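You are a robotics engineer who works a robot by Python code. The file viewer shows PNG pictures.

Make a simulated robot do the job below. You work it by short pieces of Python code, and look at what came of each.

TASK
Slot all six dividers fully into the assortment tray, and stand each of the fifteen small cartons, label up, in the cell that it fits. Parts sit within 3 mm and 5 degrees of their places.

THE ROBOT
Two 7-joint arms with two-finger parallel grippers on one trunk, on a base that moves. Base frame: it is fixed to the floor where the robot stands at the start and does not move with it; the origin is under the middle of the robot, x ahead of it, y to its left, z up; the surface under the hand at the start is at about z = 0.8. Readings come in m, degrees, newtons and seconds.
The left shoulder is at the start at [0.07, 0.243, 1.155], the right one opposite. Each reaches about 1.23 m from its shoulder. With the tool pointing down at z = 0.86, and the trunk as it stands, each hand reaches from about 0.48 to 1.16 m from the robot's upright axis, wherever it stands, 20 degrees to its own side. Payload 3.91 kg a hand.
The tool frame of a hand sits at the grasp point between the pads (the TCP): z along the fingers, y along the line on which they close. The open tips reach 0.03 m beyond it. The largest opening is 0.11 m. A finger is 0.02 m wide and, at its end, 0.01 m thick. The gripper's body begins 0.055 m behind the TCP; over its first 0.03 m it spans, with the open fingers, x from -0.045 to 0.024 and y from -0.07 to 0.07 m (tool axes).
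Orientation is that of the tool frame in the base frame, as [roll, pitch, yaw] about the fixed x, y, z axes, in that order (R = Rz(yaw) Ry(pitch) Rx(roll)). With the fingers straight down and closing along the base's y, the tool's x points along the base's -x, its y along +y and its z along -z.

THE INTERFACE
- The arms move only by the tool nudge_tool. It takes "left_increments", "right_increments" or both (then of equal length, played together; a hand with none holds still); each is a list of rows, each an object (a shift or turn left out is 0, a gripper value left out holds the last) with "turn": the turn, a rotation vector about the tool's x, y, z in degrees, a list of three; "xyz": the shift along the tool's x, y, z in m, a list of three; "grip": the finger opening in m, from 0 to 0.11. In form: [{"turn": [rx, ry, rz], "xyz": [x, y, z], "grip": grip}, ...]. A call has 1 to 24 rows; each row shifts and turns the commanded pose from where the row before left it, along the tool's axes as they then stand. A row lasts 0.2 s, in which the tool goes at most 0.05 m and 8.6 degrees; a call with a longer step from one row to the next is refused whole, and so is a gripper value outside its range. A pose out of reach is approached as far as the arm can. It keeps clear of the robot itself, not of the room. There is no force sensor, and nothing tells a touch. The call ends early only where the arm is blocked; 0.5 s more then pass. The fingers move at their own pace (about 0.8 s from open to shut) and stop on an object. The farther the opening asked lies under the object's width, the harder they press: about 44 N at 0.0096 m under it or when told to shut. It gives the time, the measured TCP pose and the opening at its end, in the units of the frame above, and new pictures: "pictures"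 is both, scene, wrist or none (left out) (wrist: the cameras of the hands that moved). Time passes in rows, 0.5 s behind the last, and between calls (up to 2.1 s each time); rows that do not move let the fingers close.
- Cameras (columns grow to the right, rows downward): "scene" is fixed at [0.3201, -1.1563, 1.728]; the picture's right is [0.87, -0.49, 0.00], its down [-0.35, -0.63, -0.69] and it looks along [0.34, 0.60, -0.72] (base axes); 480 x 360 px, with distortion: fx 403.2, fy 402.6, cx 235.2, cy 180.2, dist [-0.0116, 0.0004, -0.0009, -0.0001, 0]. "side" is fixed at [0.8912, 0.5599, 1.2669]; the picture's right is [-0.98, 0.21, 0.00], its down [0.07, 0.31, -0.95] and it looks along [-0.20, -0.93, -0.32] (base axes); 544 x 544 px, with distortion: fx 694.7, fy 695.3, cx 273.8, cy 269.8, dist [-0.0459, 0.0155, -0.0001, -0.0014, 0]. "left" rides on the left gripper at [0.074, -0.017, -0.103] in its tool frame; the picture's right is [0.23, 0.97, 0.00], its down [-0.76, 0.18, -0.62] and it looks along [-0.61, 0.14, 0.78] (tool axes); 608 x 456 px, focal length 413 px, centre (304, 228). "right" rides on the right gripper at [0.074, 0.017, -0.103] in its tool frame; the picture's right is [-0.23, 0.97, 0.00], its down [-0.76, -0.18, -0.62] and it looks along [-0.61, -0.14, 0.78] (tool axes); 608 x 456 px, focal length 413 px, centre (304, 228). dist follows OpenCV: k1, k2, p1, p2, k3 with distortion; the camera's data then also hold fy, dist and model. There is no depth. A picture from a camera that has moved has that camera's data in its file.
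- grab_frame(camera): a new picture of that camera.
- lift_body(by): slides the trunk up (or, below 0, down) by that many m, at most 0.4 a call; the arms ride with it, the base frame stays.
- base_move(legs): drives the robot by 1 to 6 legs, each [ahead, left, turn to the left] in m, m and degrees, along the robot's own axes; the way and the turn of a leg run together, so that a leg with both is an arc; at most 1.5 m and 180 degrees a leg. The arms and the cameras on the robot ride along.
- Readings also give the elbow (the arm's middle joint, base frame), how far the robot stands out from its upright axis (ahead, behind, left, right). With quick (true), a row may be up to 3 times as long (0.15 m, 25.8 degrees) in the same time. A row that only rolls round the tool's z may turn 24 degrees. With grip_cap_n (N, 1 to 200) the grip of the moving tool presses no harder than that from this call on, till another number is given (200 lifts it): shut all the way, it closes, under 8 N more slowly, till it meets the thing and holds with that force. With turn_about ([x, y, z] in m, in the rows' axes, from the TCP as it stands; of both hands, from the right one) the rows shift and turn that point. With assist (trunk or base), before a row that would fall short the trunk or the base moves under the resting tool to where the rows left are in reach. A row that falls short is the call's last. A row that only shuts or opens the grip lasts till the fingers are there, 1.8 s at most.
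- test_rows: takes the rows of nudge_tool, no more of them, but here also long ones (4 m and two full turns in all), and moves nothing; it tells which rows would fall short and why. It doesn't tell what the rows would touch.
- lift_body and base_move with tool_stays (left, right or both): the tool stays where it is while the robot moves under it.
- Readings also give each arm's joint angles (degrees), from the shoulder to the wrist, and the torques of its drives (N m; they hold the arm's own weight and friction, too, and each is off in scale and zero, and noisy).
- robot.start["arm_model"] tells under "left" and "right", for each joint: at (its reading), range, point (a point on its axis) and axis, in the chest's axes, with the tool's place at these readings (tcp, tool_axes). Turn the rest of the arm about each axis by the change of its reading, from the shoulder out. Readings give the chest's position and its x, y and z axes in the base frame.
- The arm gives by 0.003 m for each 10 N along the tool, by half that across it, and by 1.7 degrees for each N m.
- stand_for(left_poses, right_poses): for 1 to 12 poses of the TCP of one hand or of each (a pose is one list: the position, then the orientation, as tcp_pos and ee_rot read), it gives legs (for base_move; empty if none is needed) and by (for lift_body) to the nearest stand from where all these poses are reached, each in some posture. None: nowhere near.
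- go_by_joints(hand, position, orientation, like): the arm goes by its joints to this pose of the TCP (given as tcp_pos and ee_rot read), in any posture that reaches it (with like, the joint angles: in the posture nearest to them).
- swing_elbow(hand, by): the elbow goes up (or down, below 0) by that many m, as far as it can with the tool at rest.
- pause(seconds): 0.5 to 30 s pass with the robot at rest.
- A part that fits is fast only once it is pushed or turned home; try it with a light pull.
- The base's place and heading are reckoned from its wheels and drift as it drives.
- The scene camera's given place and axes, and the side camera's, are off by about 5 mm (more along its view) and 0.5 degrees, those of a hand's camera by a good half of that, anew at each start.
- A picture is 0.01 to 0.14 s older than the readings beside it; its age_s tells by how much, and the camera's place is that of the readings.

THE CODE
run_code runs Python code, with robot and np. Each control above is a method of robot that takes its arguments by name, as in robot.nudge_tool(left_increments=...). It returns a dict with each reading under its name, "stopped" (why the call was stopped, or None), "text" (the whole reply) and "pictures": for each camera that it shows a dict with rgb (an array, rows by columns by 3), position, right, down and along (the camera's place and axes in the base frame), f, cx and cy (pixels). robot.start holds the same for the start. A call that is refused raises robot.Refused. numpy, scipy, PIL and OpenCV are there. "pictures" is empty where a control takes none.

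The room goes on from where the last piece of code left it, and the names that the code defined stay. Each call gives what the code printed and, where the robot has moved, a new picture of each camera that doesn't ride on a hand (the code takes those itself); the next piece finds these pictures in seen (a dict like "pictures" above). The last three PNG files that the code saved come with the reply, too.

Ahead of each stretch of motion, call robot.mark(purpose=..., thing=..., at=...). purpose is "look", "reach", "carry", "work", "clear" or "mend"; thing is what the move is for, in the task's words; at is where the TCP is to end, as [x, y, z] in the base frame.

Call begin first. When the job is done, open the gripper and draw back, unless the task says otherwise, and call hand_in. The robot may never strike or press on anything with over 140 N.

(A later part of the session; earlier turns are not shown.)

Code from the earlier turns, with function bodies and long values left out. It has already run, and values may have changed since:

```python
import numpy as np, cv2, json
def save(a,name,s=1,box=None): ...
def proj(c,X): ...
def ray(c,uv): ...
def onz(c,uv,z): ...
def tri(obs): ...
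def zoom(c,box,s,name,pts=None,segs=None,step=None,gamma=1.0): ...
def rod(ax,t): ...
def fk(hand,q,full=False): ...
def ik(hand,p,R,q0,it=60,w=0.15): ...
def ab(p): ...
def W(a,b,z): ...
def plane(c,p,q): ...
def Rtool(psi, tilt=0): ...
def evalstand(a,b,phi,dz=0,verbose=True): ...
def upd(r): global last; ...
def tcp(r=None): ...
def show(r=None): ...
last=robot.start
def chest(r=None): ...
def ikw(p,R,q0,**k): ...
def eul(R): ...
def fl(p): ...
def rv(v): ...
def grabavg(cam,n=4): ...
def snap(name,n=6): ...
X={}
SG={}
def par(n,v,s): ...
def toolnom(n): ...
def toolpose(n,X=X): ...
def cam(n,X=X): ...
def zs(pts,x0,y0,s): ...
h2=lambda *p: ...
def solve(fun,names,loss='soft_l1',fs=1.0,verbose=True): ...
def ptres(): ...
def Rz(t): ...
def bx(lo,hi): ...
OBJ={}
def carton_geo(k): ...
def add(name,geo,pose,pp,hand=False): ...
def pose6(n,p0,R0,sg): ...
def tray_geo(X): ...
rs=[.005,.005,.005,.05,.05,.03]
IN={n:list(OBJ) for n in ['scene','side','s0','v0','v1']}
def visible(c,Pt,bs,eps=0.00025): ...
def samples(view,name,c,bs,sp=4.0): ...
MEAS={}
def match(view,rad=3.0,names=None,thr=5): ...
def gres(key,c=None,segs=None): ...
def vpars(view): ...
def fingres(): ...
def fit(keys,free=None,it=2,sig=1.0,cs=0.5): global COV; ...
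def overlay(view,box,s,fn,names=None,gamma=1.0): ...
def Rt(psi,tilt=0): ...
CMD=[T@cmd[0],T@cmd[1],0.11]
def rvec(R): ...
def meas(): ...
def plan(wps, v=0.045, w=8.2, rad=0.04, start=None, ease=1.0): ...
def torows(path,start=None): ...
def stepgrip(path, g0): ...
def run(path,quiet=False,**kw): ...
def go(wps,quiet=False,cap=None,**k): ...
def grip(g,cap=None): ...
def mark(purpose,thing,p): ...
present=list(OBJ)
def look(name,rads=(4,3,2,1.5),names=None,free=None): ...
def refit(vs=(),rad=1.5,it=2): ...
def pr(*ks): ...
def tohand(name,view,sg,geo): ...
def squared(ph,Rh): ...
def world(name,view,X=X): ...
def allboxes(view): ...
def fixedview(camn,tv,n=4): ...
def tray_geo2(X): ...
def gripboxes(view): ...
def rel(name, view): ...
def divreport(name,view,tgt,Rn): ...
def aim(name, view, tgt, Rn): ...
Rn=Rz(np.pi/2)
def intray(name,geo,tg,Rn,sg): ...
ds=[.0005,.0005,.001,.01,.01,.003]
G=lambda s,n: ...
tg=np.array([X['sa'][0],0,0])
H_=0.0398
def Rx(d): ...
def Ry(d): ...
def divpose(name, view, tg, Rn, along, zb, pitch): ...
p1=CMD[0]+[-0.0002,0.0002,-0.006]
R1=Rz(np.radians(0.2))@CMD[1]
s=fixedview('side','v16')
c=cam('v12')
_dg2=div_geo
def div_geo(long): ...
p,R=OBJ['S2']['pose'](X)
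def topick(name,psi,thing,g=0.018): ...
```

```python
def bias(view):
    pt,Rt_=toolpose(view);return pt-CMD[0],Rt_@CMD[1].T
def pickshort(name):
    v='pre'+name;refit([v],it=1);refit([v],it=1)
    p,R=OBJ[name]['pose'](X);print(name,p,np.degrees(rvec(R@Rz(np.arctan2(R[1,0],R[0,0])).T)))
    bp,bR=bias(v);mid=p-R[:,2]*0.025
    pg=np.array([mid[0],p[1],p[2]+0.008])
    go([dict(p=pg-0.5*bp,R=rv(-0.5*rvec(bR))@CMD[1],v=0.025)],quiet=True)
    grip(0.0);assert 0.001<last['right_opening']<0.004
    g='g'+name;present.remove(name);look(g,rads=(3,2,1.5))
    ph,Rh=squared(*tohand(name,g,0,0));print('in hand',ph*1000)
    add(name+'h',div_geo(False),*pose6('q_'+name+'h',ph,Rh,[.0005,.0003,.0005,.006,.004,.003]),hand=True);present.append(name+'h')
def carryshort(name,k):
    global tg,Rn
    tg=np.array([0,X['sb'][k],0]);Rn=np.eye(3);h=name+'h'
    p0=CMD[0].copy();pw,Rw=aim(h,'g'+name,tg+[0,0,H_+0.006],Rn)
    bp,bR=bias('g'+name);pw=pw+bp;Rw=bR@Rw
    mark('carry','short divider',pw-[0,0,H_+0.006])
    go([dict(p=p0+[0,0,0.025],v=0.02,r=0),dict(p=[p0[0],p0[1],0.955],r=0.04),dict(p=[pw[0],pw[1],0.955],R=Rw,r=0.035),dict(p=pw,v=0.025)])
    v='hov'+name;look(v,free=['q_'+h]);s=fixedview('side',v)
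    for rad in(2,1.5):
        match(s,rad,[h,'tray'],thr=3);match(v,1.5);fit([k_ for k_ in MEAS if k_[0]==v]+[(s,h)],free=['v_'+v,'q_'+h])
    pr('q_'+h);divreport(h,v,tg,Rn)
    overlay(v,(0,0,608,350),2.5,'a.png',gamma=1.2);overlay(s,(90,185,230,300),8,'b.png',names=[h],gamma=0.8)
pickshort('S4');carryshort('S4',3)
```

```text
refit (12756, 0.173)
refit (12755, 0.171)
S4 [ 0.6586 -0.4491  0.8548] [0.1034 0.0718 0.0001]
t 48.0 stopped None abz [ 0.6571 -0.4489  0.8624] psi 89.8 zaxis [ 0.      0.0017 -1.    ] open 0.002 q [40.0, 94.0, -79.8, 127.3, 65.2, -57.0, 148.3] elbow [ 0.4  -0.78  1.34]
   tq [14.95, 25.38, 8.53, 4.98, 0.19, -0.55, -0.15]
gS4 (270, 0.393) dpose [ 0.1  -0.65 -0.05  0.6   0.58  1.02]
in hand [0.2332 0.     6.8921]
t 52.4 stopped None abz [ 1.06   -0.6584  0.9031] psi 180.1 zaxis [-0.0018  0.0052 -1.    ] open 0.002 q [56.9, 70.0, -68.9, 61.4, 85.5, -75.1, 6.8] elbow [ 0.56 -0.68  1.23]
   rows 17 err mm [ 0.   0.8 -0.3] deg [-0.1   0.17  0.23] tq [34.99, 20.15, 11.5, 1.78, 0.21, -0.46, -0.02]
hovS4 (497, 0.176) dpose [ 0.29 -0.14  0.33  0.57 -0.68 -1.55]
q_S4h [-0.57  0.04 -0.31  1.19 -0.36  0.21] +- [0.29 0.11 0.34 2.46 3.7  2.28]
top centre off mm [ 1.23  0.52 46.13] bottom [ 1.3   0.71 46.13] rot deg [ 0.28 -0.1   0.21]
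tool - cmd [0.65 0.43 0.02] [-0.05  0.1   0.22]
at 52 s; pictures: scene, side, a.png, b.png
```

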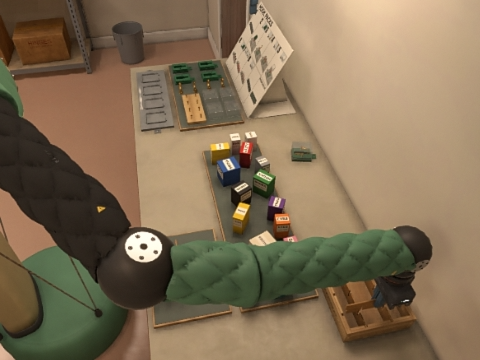

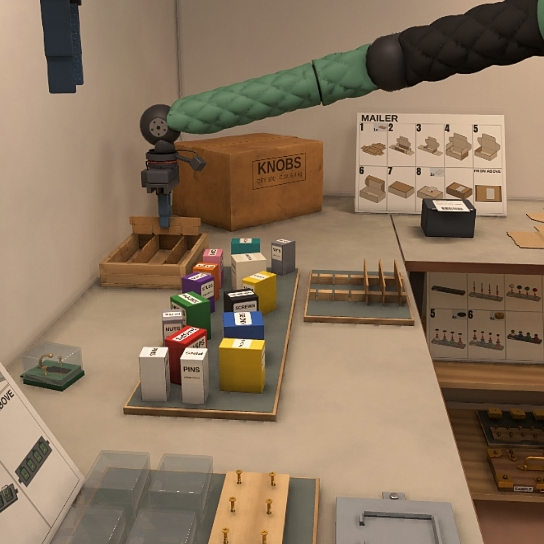

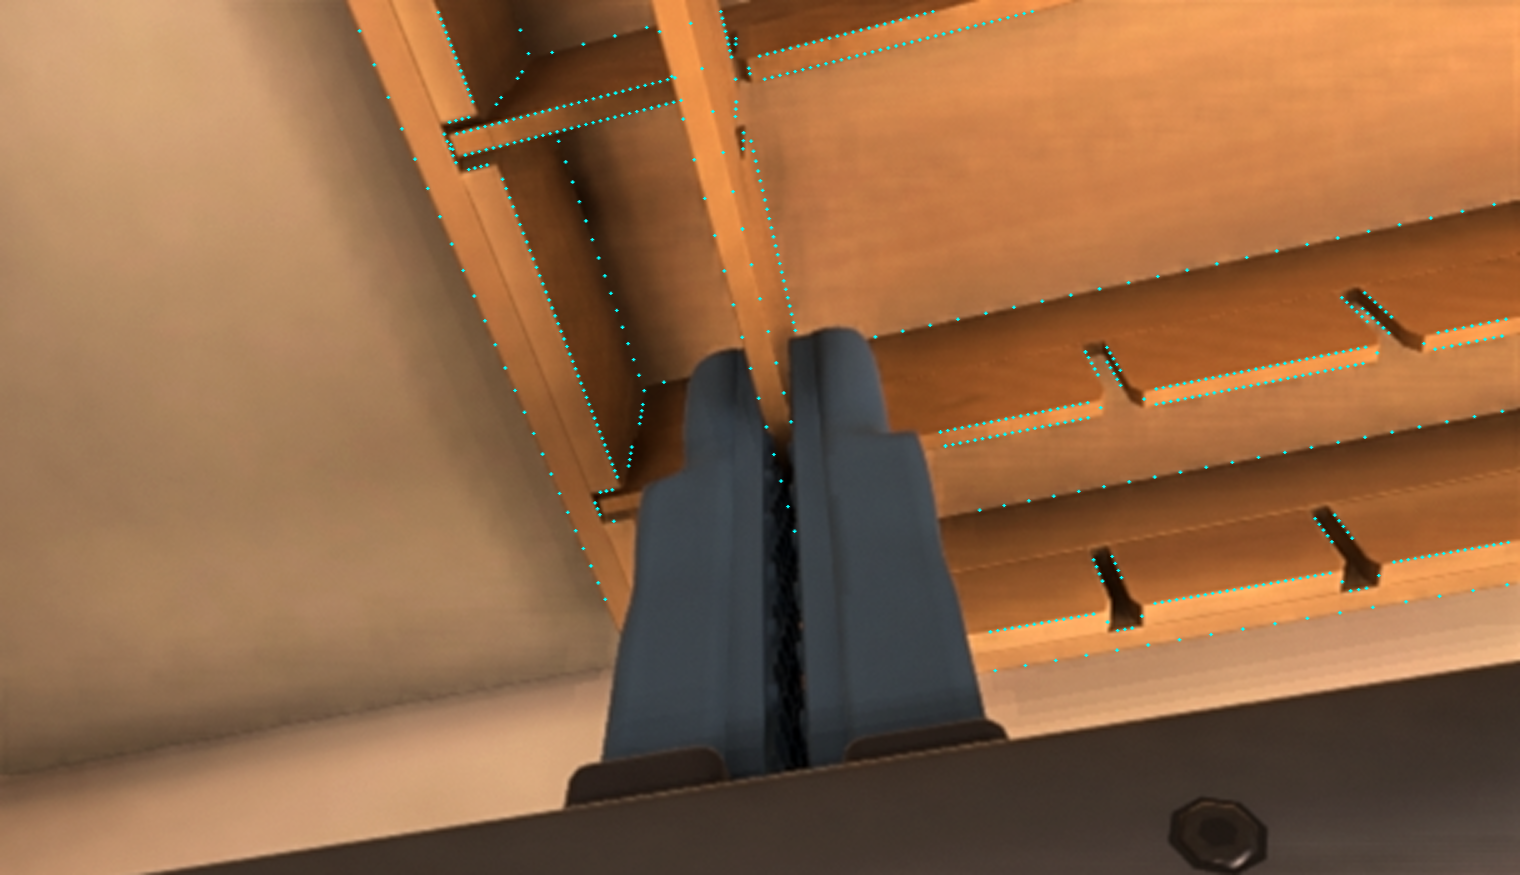

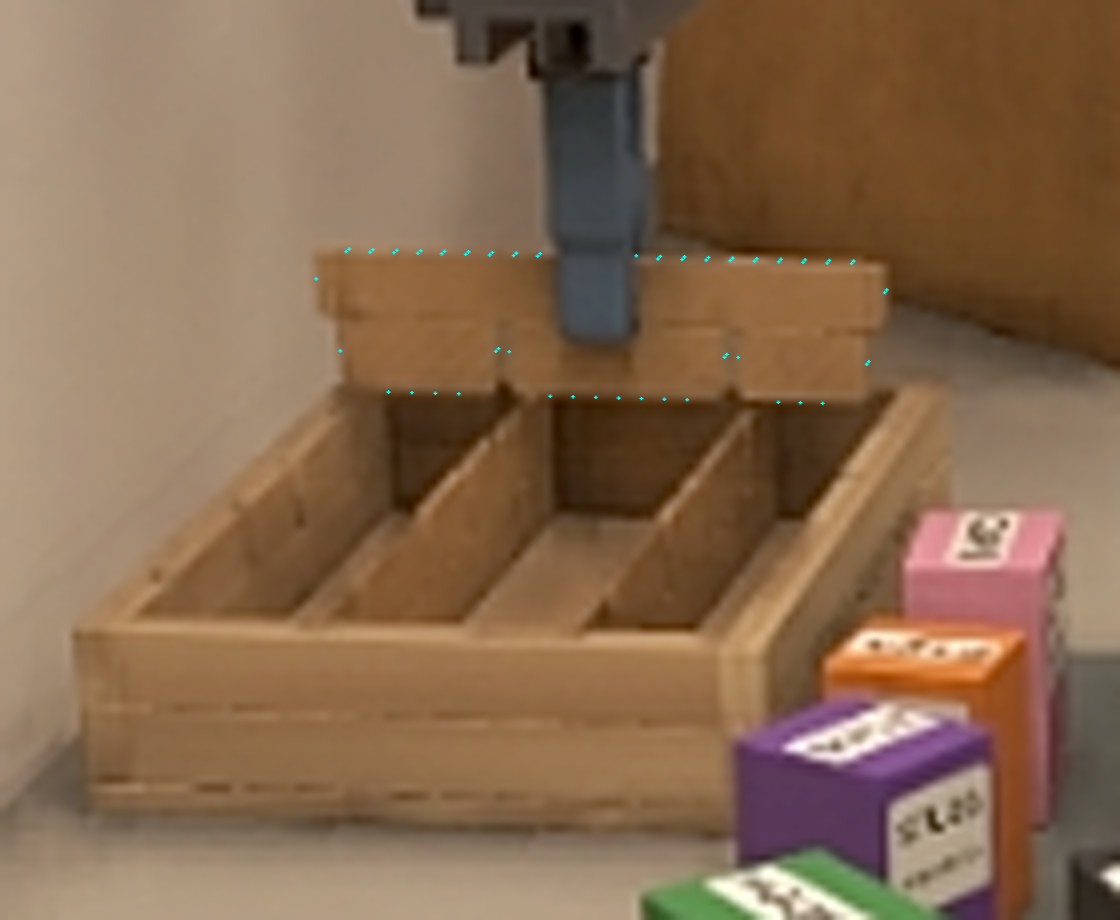

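```python
def aim2(name,view,tgt,Rn,k=0.5):
    p,R=aim(name,view,tgt,Rn);bp,bR=bias(view)
    return p+(1-k)*bp,rv((1-k)*rvec(bR))@R
def entershort(name):
    h=name+'h';v='hov'+name
    p,R=aim2(h,v,tg+[0,0,H_+0.002],Rn)
    go([dict(p=p,R=R,v=0.003,r=0.001),dict(p=p-[0,0,0.012],v=0.006)])
    v='in'+name;look(v);divreport(h,v,tg,Rn)
    p,R=rel(h,v);return abs(p[2]-(H_-0.010))<0.0018 and np.degrees(np.linalg.norm(rvec(R@Rn.T)))<0.8
def homeshort(name):
    h=name+'h';p,R=aim2(h,'in'+name,tg+[0,0,-0.0025],Rn)
    mark('work','short divider',p)
    go([dict(p=[p[0],p[1],CMD[0][2]-0.006],R=R,v=0.007,r=0.002),dict(p=p,v=0.008)])
    v='home'+name;look(v);divreport(h,v,tg,Rn)
    overlay(v,(0,0,608,350),2.5,'c.png',gamma=1.2)
    p,R=rel(h,v);return abs(p[2])<0.0012
ok=entershort('S4');print(ok)
if ok: print(homeshort('S4'))
```

```text
t 54.0 stopped None abz [ 1.0591 -0.6595  0.8872] psi 179.8 zaxis [-0.0035  0.0035 -1.    ] open 0.002 q [55.8, 69.3, -68.9, 60.5, 85.5, -74.1, 6.7] elbow [ 0.57 -0.68  1.22]
   rows 5 err mm [-0.   0.1  0.1] deg [0.11 0.12 0.03] tq [35.24, 22.62, 11.37, 1.24, 0.17, -0.47, 0.01]
inS4 (532, 0.166) dpose [-0.67 -0.58 -0.31 -0.38  0.33 -0.83]
top centre off mm [-0.89  0.02 28.77] bottom [-1.    0.12 28.77] rot deg [ 0.15  0.16 -0.08]
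tool - cmd [-0.55  0.22 -1.02] [0.13 0.21 0.03]
True
t 55.4 stopped None abz [ 1.0604 -0.6589  0.8584] psi 179.9 zaxis [-0.0017  0.0052 -1.    ] open 0.002 q [54.1, 67.7, -68.6, 58.1, 85.5, -72.2, 5.7] elbow [ 0.57 -0.67  1.21]
   rows 6 err mm [0.7 0.5 3.1] deg [0.29 0.07 0.04] tq [29.62, 20.92, 7.51, 0.78, 0.03, -1.0, -0.08]
homeS4 (547, 0.194) dpose [-0.63 -0.64 -0.04  0.95 -0.53 -1.22]
top centre off mm [-0.53 -0.16  0.58] bottom [-0.53 -0.    0.58] rot deg [ 0.23 -0.   -0.02]
tool - cmd [-0.81 -0.08  2.57] [0.3 0.1 0. ]
True
at 55 s; pictures: scene, side, c.png
```

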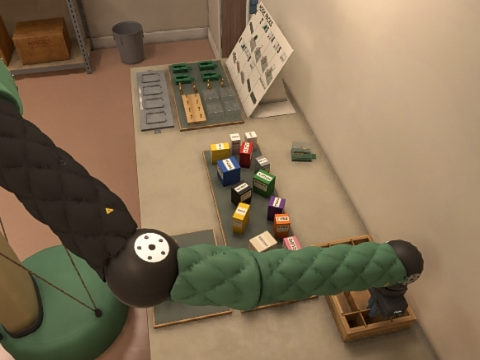

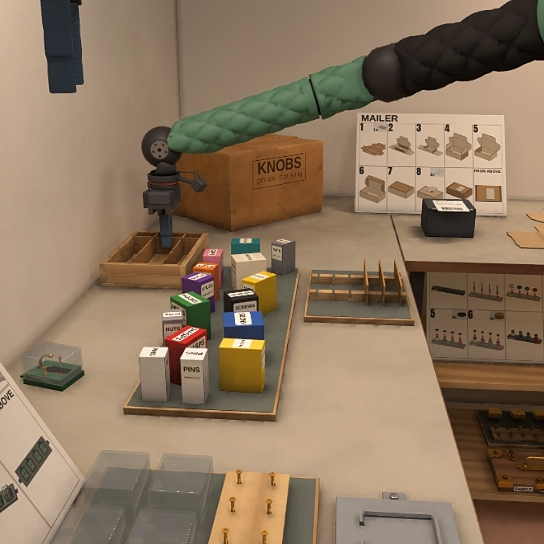

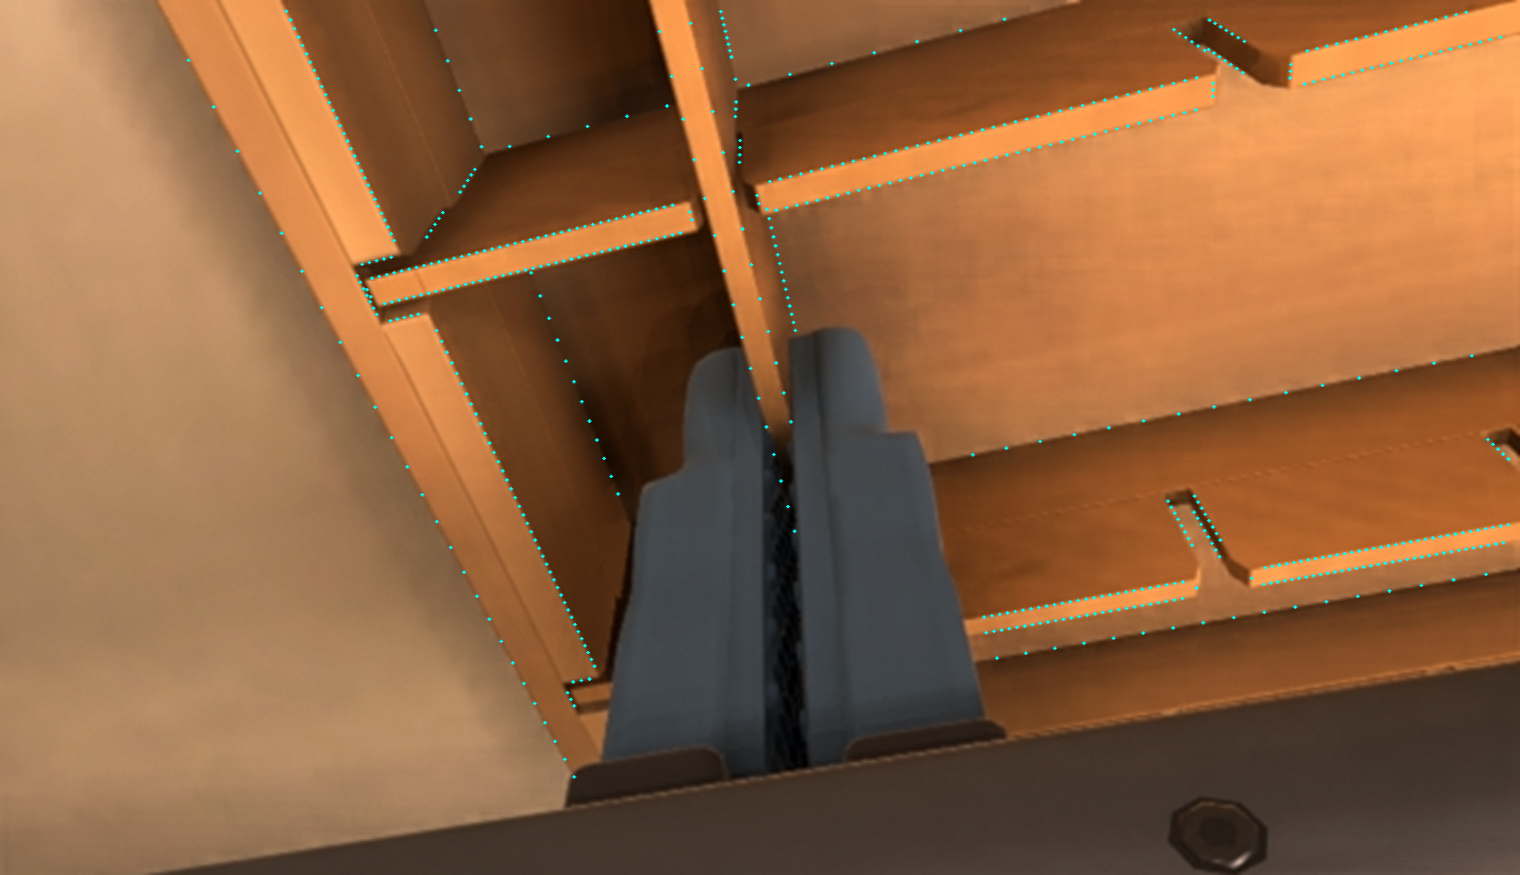

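```python
def seat(name):
    intray(name+'t',div_geo(False),tg,Rn,[.0007,.0004,.001,.01,.003,.004]);present[present.index(name+'h')]=name+'t'
def topick(name,psi,thing,g=0.018):
    p,R=OBJ[name]['pose'](X);p0=CMD[0].copy()
    mark('clear',thing,p0+[0,0,0.07]);grip(g)
    mark('reach','short divider',p+[0,0,0.008])
    go([dict(p=[p0[0],p0[1],0.94],r=0.035),dict(p=[p[0],p[1],0.945],R=Rt(psi),r=0.035),dict(p=p+[0,0,0.048],v=0.03)])
    v='pre'+name;look(v);overlay(v,(0,0,608,350),2,'c.png',gamma=1.0)
    d=bias(v)[0];assert np.abs(d).max()<0.003,d
seat('S4');topick('S3',90,'short divider');pickshort('S3');carryshort('S3',2)
```

```text
t 56.7 stopped None abz [ 1.059  -0.6591  0.8539] psi 179.9 zaxis [-0.0035  0.0052 -1.    ] open 0.0179 q [53.9, 67.5, -68.7, 57.9, 85.5, -72.1, 5.6] elbow [ 0.57 -0.67  1.21]
   tq [35.21, 23.29, 11.3, 1.8, 0.09, -0.52, -0.04]
t 60.4 stopped None abz [ 0.6278 -0.4489  0.9032] psi 90.1 zaxis [-0.0035  0.0017 -1.    ] open 0.0179 q [45.2, 98.1, -84.0, 132.4, 65.7, -58.3, 148.7] elbow [ 0.37 -0.79  1.37]
   rows 16 err mm [-0.9  0.2  0.6] deg [0.1 0.2 0.1] tq [11.48, 22.61, 8.99, 5.77, 0.04, -0.27, -0.03]
preS3 (259, 0.229) dpose [ 0.1  -0.5   0.11 -0.08 -0.27  1.45]
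refit (15023, 0.175)
refit (15024, 0.175)
S3 [ 0.6285 -0.449   0.8544] [0.0128 0.0983 0.    ]
t 61.9 stopped None abz [ 0.6276 -0.4481  0.8632] psi 90.1 zaxis [-0.0035  0.0017 -1.    ] open 0.0021 q [44.4, 95.6, -86.4, 130.0, 62.8, -56.2, 150.0] elbow [ 0.39 -0.78  1.35]
   tq [11.26, 22.91, 7.7, 5.77, 0.06, -0.38, -0.07]
gS3 (170, 0.262) dpose [ 0.78  0.15 -0.22  0.13 -0.1   1.02]
in hand [-0.5303 -0.      7.6992]
t 65.7 stopped None abz [ 1.0583 -0.6057  0.9042] psi 179.8 zaxis [-0.0052  0.0053 -1.    ] open 0.0022 q [57.8, 69.6, -69.9, 66.7, 84.2, -75.9, 13.1] elbow [ 0.57 -0.68  1.23]
   rows 17 err mm [-1.   1.3  0.1] deg [-0.21  0.06 -0.09] tq [35.72, 19.16, 12.18, 2.23, 0.11, -0.36, 0.05]
hovS3 (768, 0.203) dpose [ 0.07  0.18  0.31  0.02 -0.23 -0.82]
q_S3h [ 0.4  -0.03 -0.08  2.31  0.69  0.21] +- [0.26 0.11 0.34 2.41 3.68 2.26]
top centre off mm [-0.8   1.27 45.91] bottom [-0.97  1.39 45.91] rot deg [ 0.17  0.23 -0.07]
tool - cmd [-0.37  1.26  0.03] [-0.2   0.08 -0.06]
at 66 s; pictures: scene, side, c.png, a.png, b.png
```

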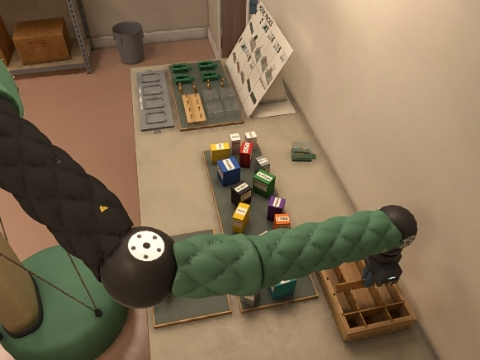

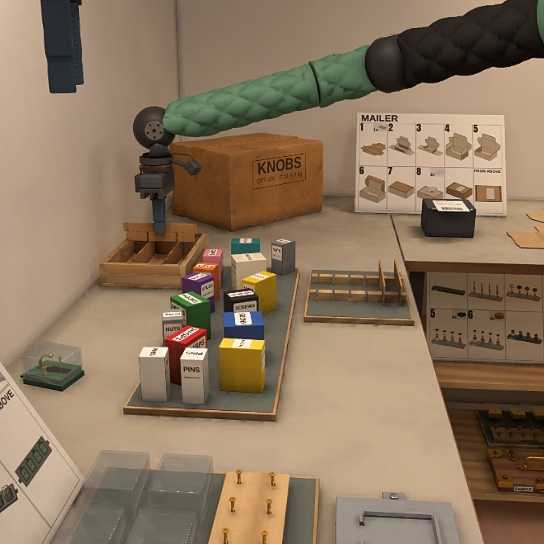

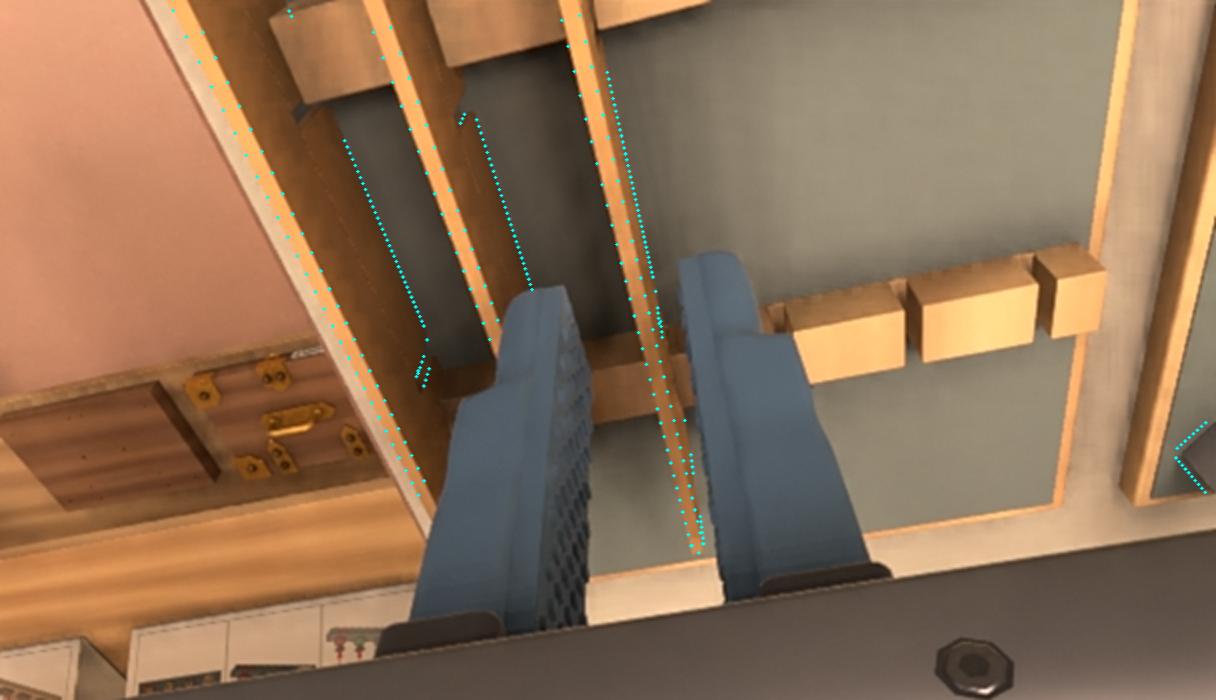

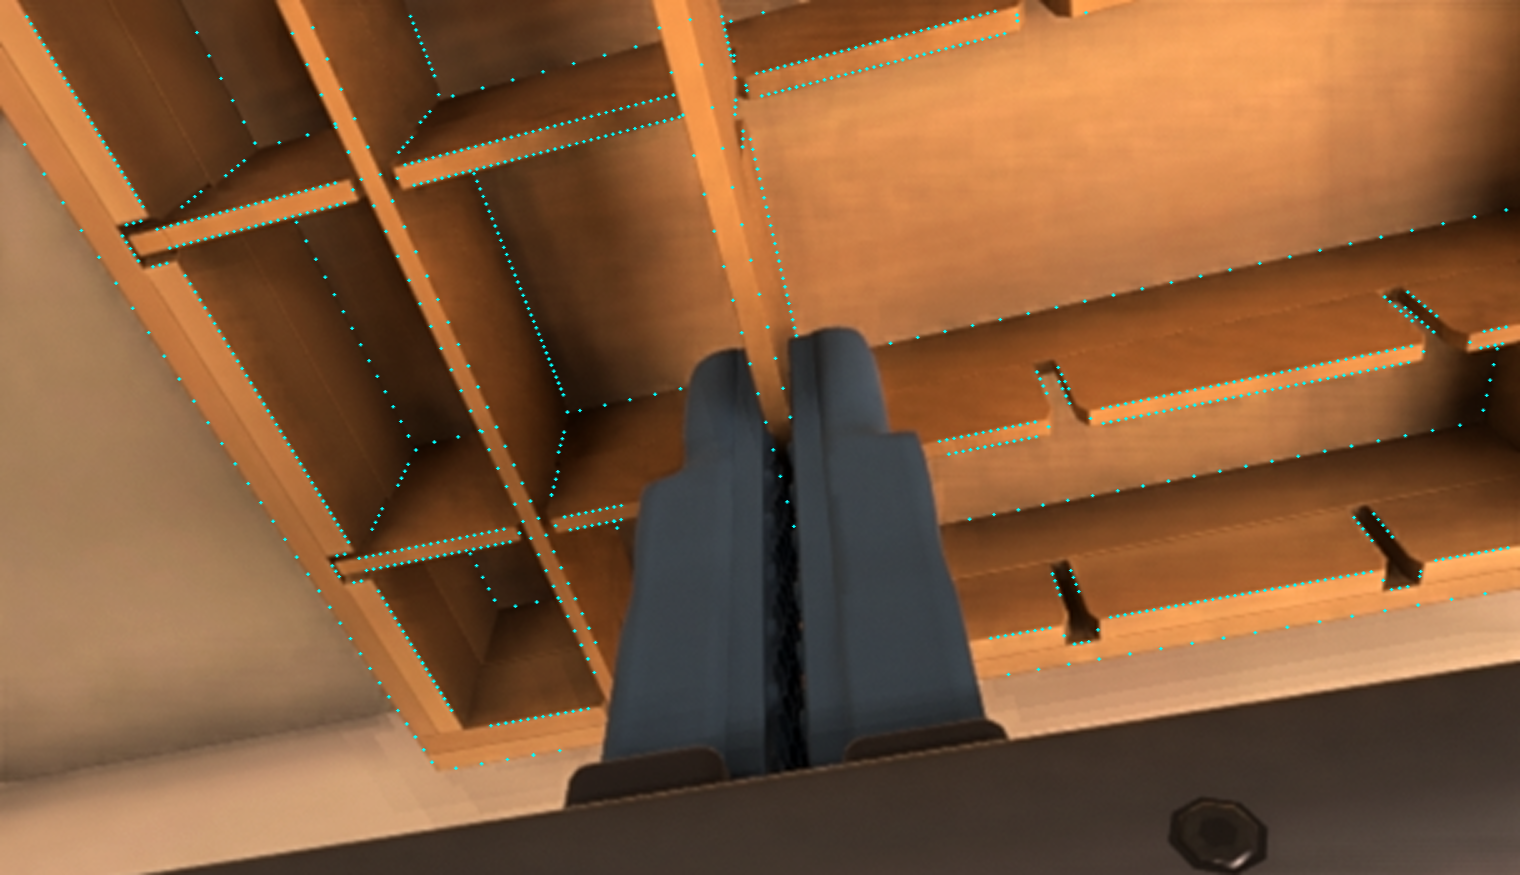

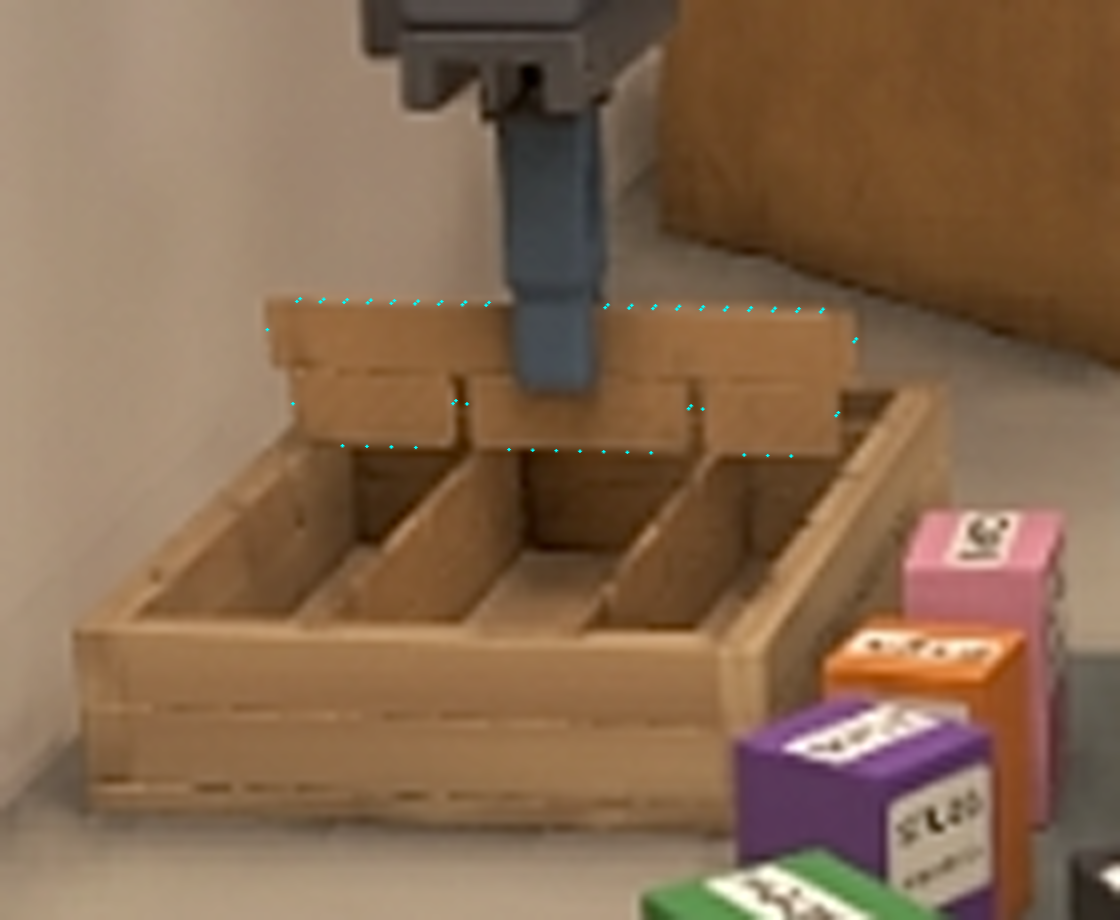

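```python
assert entershort('S3')
assert homeshort('S3')
seat('S3');topick('S2',270,'short divider');pickshort('S2');carryshort('S2',1)
```

```text
t 66.9 stopped None abz [ 1.0603 -0.6088  0.8883] psi 179.8 zaxis [-0.0052  0.0053 -1.    ] open 0.0022 q [56.8, 68.9, -69.9, 65.6, 84.1, -74.7, 12.6] elbow [ 0.57 -0.67  1.22]
   rows 5 err mm [ 0.4 -1.1  0.3] deg [ 0.07  0.26 -0.13] tq [36.39, 20.51, 12.13, 2.1, 0.22, -0.31, -0.05]
inS3 (771, 0.194) dpose [-0.59  1.03  0.16  0.37 -0.31 -0.5 ]
top centre off mm [-0.61  0.17 29.17] bottom [-0.79  0.3  29.17] rot deg [ 0.19  0.26 -0.12]
tool - cmd [-0.76  0.78 -0.62] [ 0.09  0.3  -0.15]
t 68.5 stopped None abz [ 1.0603 -0.6068  0.8578] psi 180.1 zaxis [-0.      0.0052 -1.    ] open 0.0022 q [55.0, 67.3, -69.7, 63.3, 83.9, -72.6, 11.4] elbow [ 0.58 -0.67  1.21]
   rows 6 err mm [0.2 0.6 1.8] deg [0.21 0.07 0.13] tq [29.74, 17.16, 7.67, 3.02, 0.4, -0.46, -0.09]
homeS3 (733, 0.212) dpose [-0.21  0.15  0.19  1.01 -0.45  0.69]
top centre off mm [0.21 0.6  0.16] bottom [0.24 0.71 0.16] rot deg [ 0.17 -0.04  0.24]
tool - cmd [-0.17  0.96  2.35] [0.21 0.11 0.16]
t 69.6 stopped None abz [ 1.059  -0.6051  0.8557] psi 180.1 zaxis [-0.0018  0.0052 -1.    ] open 0.018 q [54.9, 67.2, -69.8, 63.3, 83.9, -72.5, 11.5] elbow [ 0.57 -0.66  1.21]
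   tq [37.25, 20.97, 11.82, 1.89, 0.27, -0.54, -0.02]
t 73.3 stopped None abz [ 0.5964 -0.4477  0.902 ] psi 270.1 zaxis [ 0.0017 -0.0017 -1.    ] open 0.018 q [41.5, 100.4, -82.6, 136.0, 63.1, -56.7, -28.6] elbow [ 0.36 -0.79  1.38]
   rows 16 err mm [-2.1 -0.2 -0.2] deg [-0.1 -0.1  0.1] tq [9.9, 24.25, 7.47, 6.53, 0.29, -0.45, -0.12]
preS2 (212, 0.288) dpose [ 0.21 -0.29  0.08 -0.15  0.65  0.55]
refit (17832, 0.174)
refit (17832, 0.174)
S2 [ 0.5983 -0.4476  0.854 ] [-0.0449 -0.0216  0.    ]
t 75.5 stopped None abz [ 0.5992 -0.447   0.8612] psi 270.1 zaxis [ 0.  0. -1.] open 0.002 q [39.2, 97.2, -84.2, 132.8, 59.7, -54.4, -27.1] elbow [ 0.38 -0.78  1.36]
   tq [10.56, 24.59, 6.31, 6.43, 0.1, -0.54, -0.13]
gS2 (97, 0.207) dpose [-0.32 -0.7  -0.09  0.05  0.11  0.18]
in hand [-0.5999  0.      7.3103]
t 79.9 stopped None abz [ 1.0582 -0.5627  0.9033] psi 179.9 zaxis [ 0.0017 -0.0052 -1.    ] open 0.002 q [56.9, 68.5, -68.6, 70.2, 81.6, -76.4, 17.6] elbow [ 0.57 -0.67  1.22]
   rows 17 err mm [-1.2  0.4 -0.3] deg [-0.17 -0.01  0.02] tq [35.53, 18.98, 12.26, 2.28, 0.2, -0.5, -0.04]
hovS2 (913, 0.278) dpose [-0.16 -1.27 -0.27  0.23 -0.26 -0.39]
q_S2h [ 1.16 -0.08 -0.25  2.72  1.08  0.17] +- [0.26 0.1  0.36 2.37 3.75 2.27]
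top centre off mm [-1.75 -0.67 45.12] bottom [-1.78 -0.97 45.12] rot deg [-0.42  0.05  0.04]
tool - cmd [-0.59 -0.55 -0.93] [-0.13  0.06  0.04]
at 80 s; pictures: scene, side, c.png, a.png, b.png
```

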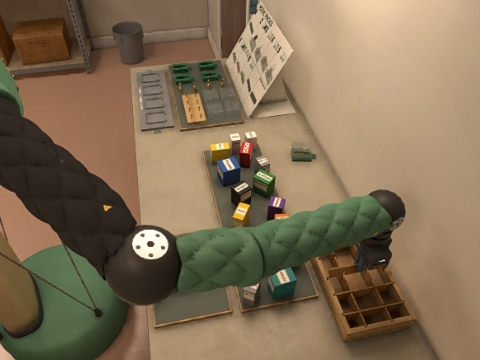

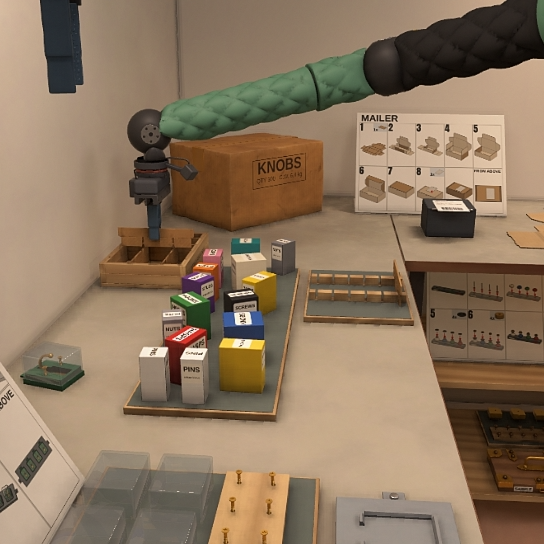

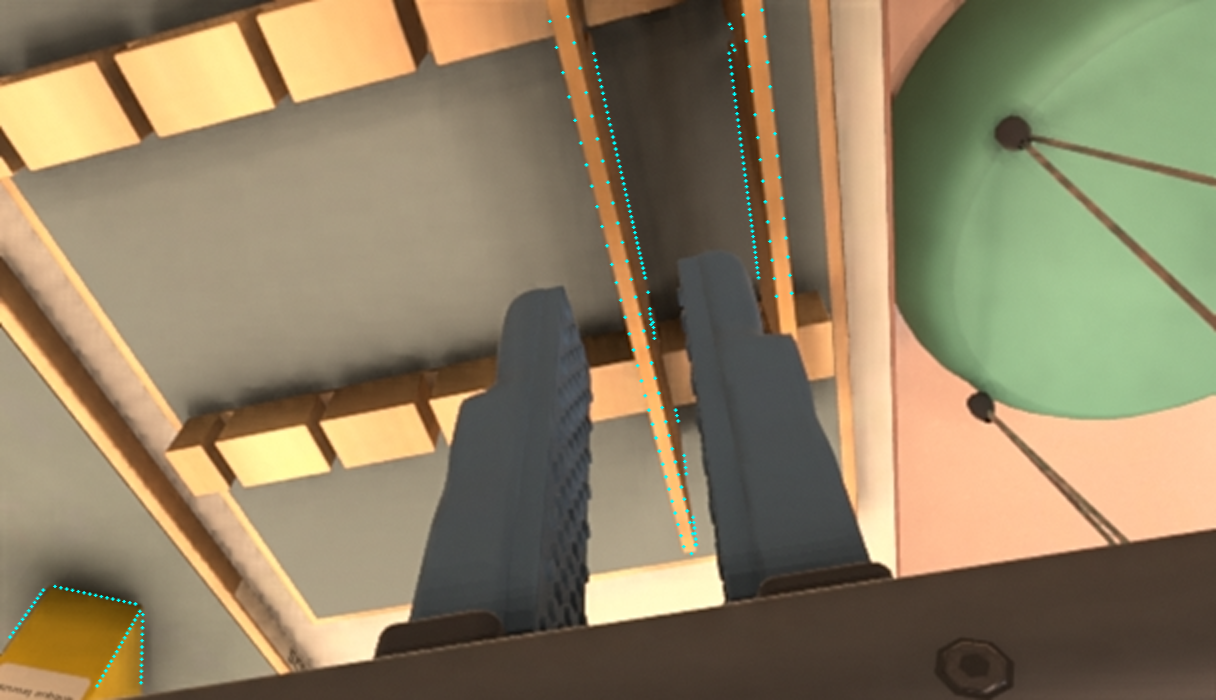

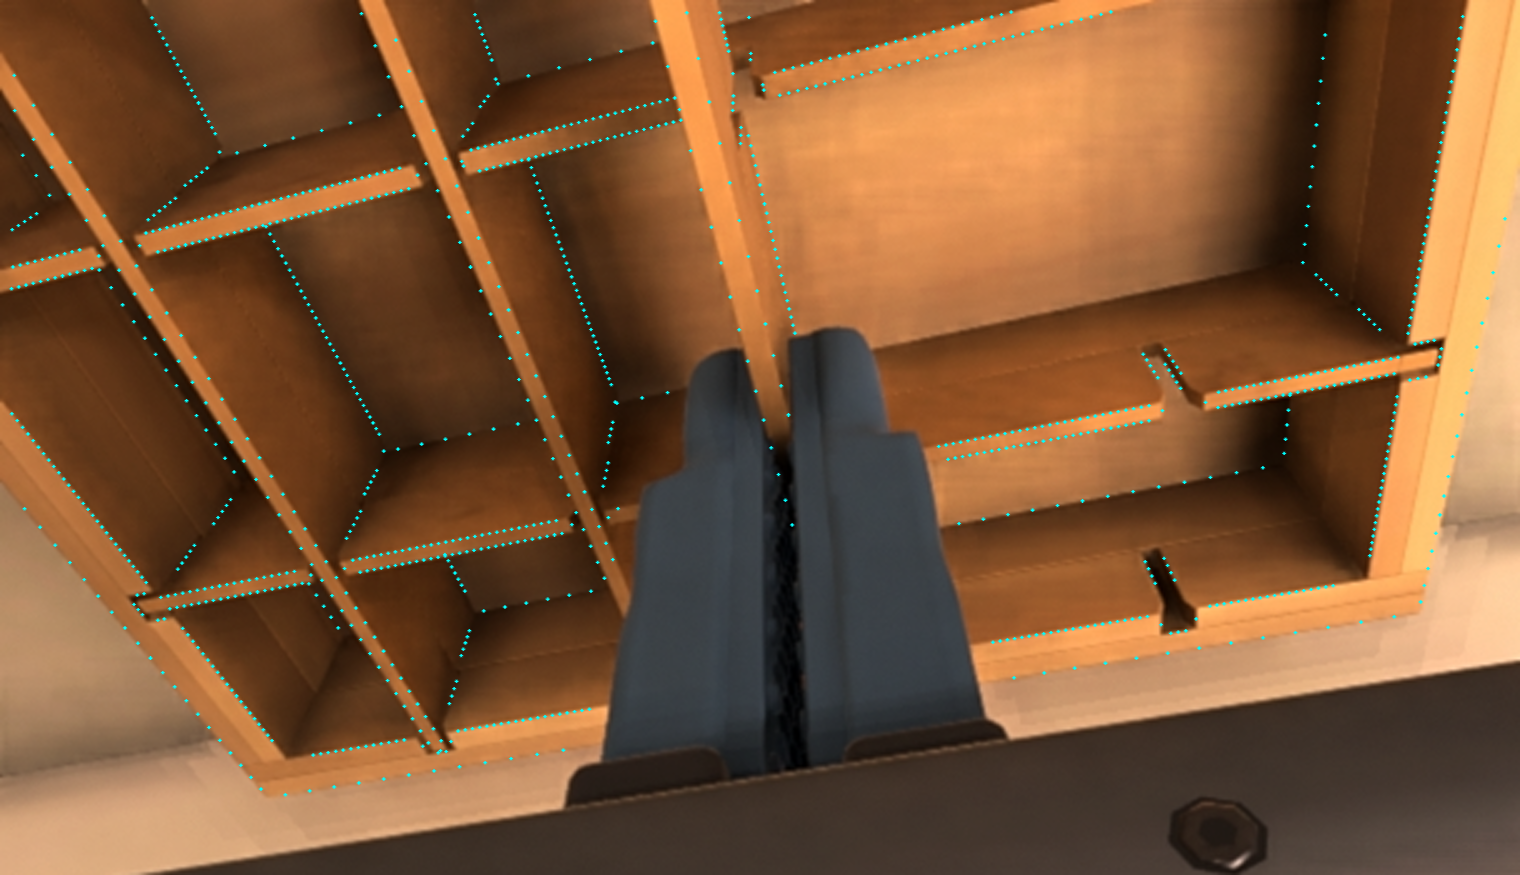

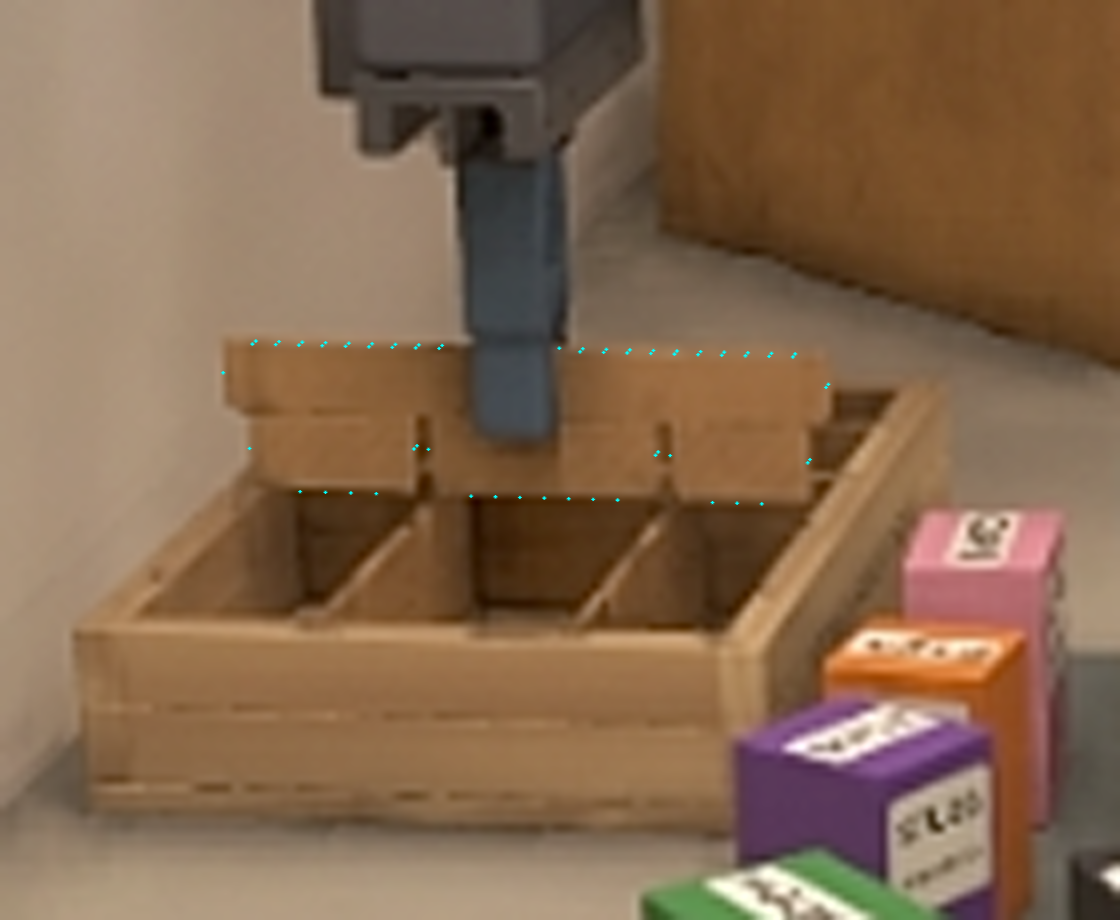

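```python
SG['q_S2h'][0]=0.002
refit(['hovS2'],rad=2.5,it=1);match('side_hovS2',1.5,['S2h','tray'],thr=3);refit(['hovS2']);pr('q_S2h','q_S3t','q_S4t');divreport('S2h','hovS2',tg,Rn)
assert entershort('S2')
assert homeshort('S2')
seat('S2');topick('S1',90,'short divider');pickshort('S1');SG['q_S1h'][0]=0.002;carryshort('S1',0)
```

```text
refit (18996, 0.177)
refit (18992, 0.175)
q_S2h [ 1.79 -0.06 -0.29  2.11 -0.2  -0.16] +- [0.3  0.13 0.39 2.39 3.76 2.31]
q_S3t [ 0.18  0.27 -0.31  2.91 -0.19 -0.29] +- [0.31 0.25 0.69 4.65 2.92 2.45]
q_S4t [ 0.02 -0.28 -0.12 -0.22  0.42 -0.79] +- [0.13 0.17 0.29 2.35 2.47 1.55]
top centre off mm [-2.28 -0.75 45.2 ] bottom [-2.26 -1.02 45.2 ] rot deg [-0.39 -0.02  0.03]
tool - cmd [-0.54 -0.45 -0.95] [-0.14  0.07  0.04]
t 81.3 stopped None abz [ 1.061  -0.5627  0.8879] psi 180.0 zaxis [ 0.0017  0.0052 -1.    ] open 0.002 q [55.9, 67.6, -68.4, 68.8, 82.0, -75.3, 16.9] elbow [ 0.58 -0.67  1.22]
   rows 5 err mm [-0.4 -0.1  0.2] deg [ 0.11 -0.06  0.14] tq [37.49, 19.66, 12.33, 2.64, 0.08, -0.48, -0.01]
inS2 (914, 0.188) dpose [-0.41  0.3  -0.52 -0.23 -0.56 -0.22]
top centre off mm [-0.07  0.35 29.58] bottom [-0.06  0.45 29.58] rot deg [ 0.15 -0.    0.04]
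tool - cmd [-0.34  0.11 -0.69] [0.08 0.03 0.06]
t 82.6 stopped None abz [ 1.0617 -0.5639  0.8585] psi 180.0 zaxis [ 0.0017  0.007  -1.    ] open 0.002 q [54.2, 66.2, -68.4, 66.8, 81.7, -73.3, 16.1] elbow [ 0.58 -0.66  1.2 ]
   rows 6 err mm [ 0.4 -1.   3.2] deg [ 0.32 -0.08  0.15] tq [33.9, 18.59, 10.42, 2.23, 0.32, -0.79, -0.11]
homeS2 (746, 0.211) dpose [-0.68 -0.04 -0.89 -0.3   0.52 -1.01]
top centre off mm [ 0.32 -0.13 -0.43] bottom [ 0.31  0.03 -0.42] rot deg [0.23 0.   0.02]
tool - cmd [ 0.15 -0.11  1.73] [0.27 0.02 0.05]
t 83.7 stopped None abz [ 1.0605 -0.5629  0.855 ] psi 180.0 zaxis [-0.      0.0052 -1.    ] open 0.0182 q [54.0, 66.1, -68.4, 66.7, 81.7, -73.2, 16.1] elbow [ 0.58 -0.66  1.2 ]
   tq [36.87, 19.71, 12.06, 2.29, 0.26, -0.44, -0.03]
t 88.0 stopped None abz [ 0.569  -0.45    0.9023] psi 90.1 zaxis [-0.0035  0.0035 -1.    ] open 0.0182 q [40.3, 102.6, -84.1, 138.4, 61.0, -54.8, 152.5] elbow [ 0.35 -0.79  1.4 ]
   rows 16 err mm [ 0.8 -0.9  0.4] deg [0.2 0.2 0.1] tq [6.9, 24.85, 6.63, 6.51, 0.18, -0.45, -0.07]
preS1 (106, 0.19) dpose [-0.9   0.38 -0.31  0.23  0.21 -0.61]
refit (20758, 0.174)
refit (20757, 0.172)
S1 [ 0.5684 -0.449   0.854 ] [0.0226 0.0419 0.    ]
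t 89.9 stopped None abz [ 0.5701 -0.4497  0.8621] psi 90.3 zaxis [-0.0052 -0.0035 -1.    ] open 0.0019 q [38.4, 99.0, -85.8, 135.7, 56.8, -53.6, 155.1] elbow [ 0.37 -0.79  1.37]
   tq [9.25, 24.32, 5.24, 6.1, 0.3, -0.49, -0.22]
Traceback (most recent call last):
  File "code48", line 6, in <module>
    seat('S2');topick('S1',90,'short divider');pickshort('S1');SG['q_S1h'][0]=0.002;carryshort('S1',0)
                                               ~~~~~~~~~^^^^^^
  File "code44", line 11, in pickshort
    g='g'+name;present.remove(name);look(g,rads=(3,2,1.5))
                                    ~~~~^^^^^^^^^^^^^^^^^^
  File "code19", line 70, in look
    r=fit(ks,free=['v_'+name]+(free or []),it=2,cs=max(0.5,rad/3))
  File "code16", line 205, in fit
    r=np.concatenate([gres(k) for k in keys]);return len(r),round(float(np.median(np.abs(r))),3)
ValueError: need at least one array to concatenate
at 90 s; pictures: scene, side, c.png
```

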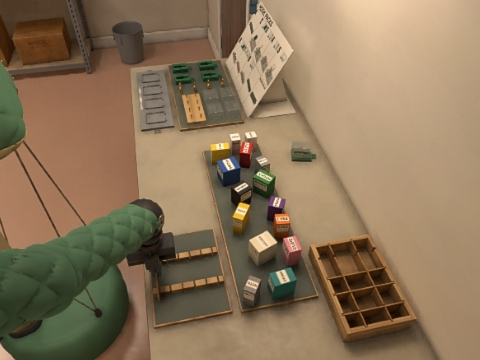

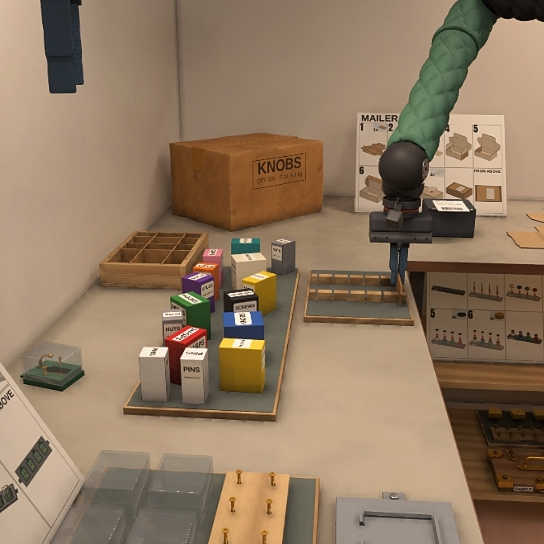

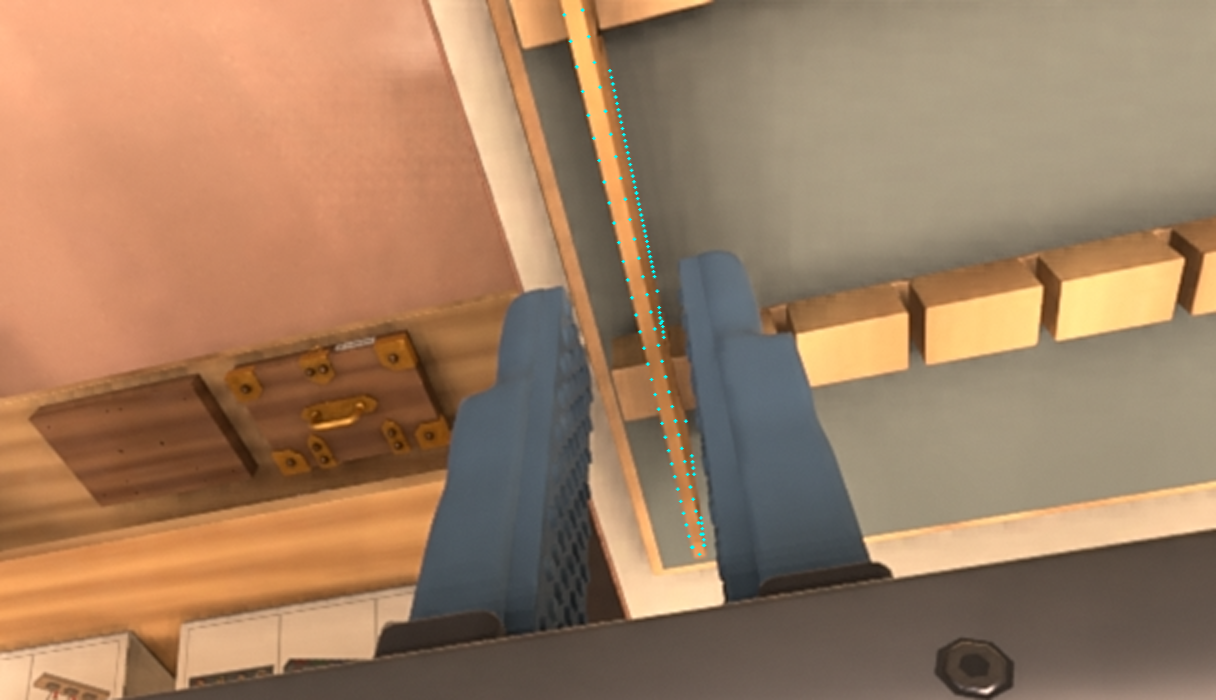

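```python
def look(name,rads=(4,3,2,1.5),names=None,free=None):
    snap(name);IN[name]=list(present);toolpose(name);r=None
    for rad in rads:
        match(name,rad,names);ks=[k for k in MEAS if k[0]==name]
        if ks: r=fit(ks,free=['v_'+name]+(free or []),it=2,cs=max(0.5,rad/3))
    print(name,r,'dpose',np.round(X['v_'+name]*1000,2))
s=fixedview('scene','gS1',6);match(s,1.5);s=fixedview('side','gS1',6);match(s,1.5)
ph,Rh=squared(*tohand('S1','gS1',0,0));print('in hand',ph*1000)
add('S1h',div_geo(False),*pose6('q_S1h',ph,Rh,[.002,.0003,.0007,.006,.006,.003]),hand=True);present.append('S1h')
carryshort('S1',0)
```

```text
in hand [-0.3279 -0.      7.665 ]
t 94.3 stopped None abz [ 1.0593 -0.5033  0.9034] psi 179.9 zaxis [-0.0087  0.0035 -1.    ] open 0.0019 q [56.7, 66.2, -67.6, 73.6, 80.0, -78.1, 22.9] elbow [ 0.58 -0.66  1.22]
   rows 17 err mm [-0.3 -0.4 -0.6] deg [-0.15  0.27  0.01] tq [38.69, 18.13, 13.08, 3.31, 0.36, -0.6, -0.18]
hovS1 (861, 0.202) dpose [-0.25  0.42  0.3   0.99  0.46 -0.31]
q_S1h [ 0.28 -0.07 -0.89  1.56  0.49  0.05] +- [0.28 0.11 0.4  2.42 5.12 2.29]
top centre off mm [-0.82  0.43 45.58] bottom [-1.39  0.54 45.58] rot deg [0.16 0.81 0.01]
tool - cmd [-0.45  0.48 -1.1 ] [-0.1   0.38  0.02]
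at 94 s; pictures: scene, side, a.png, b.png
```

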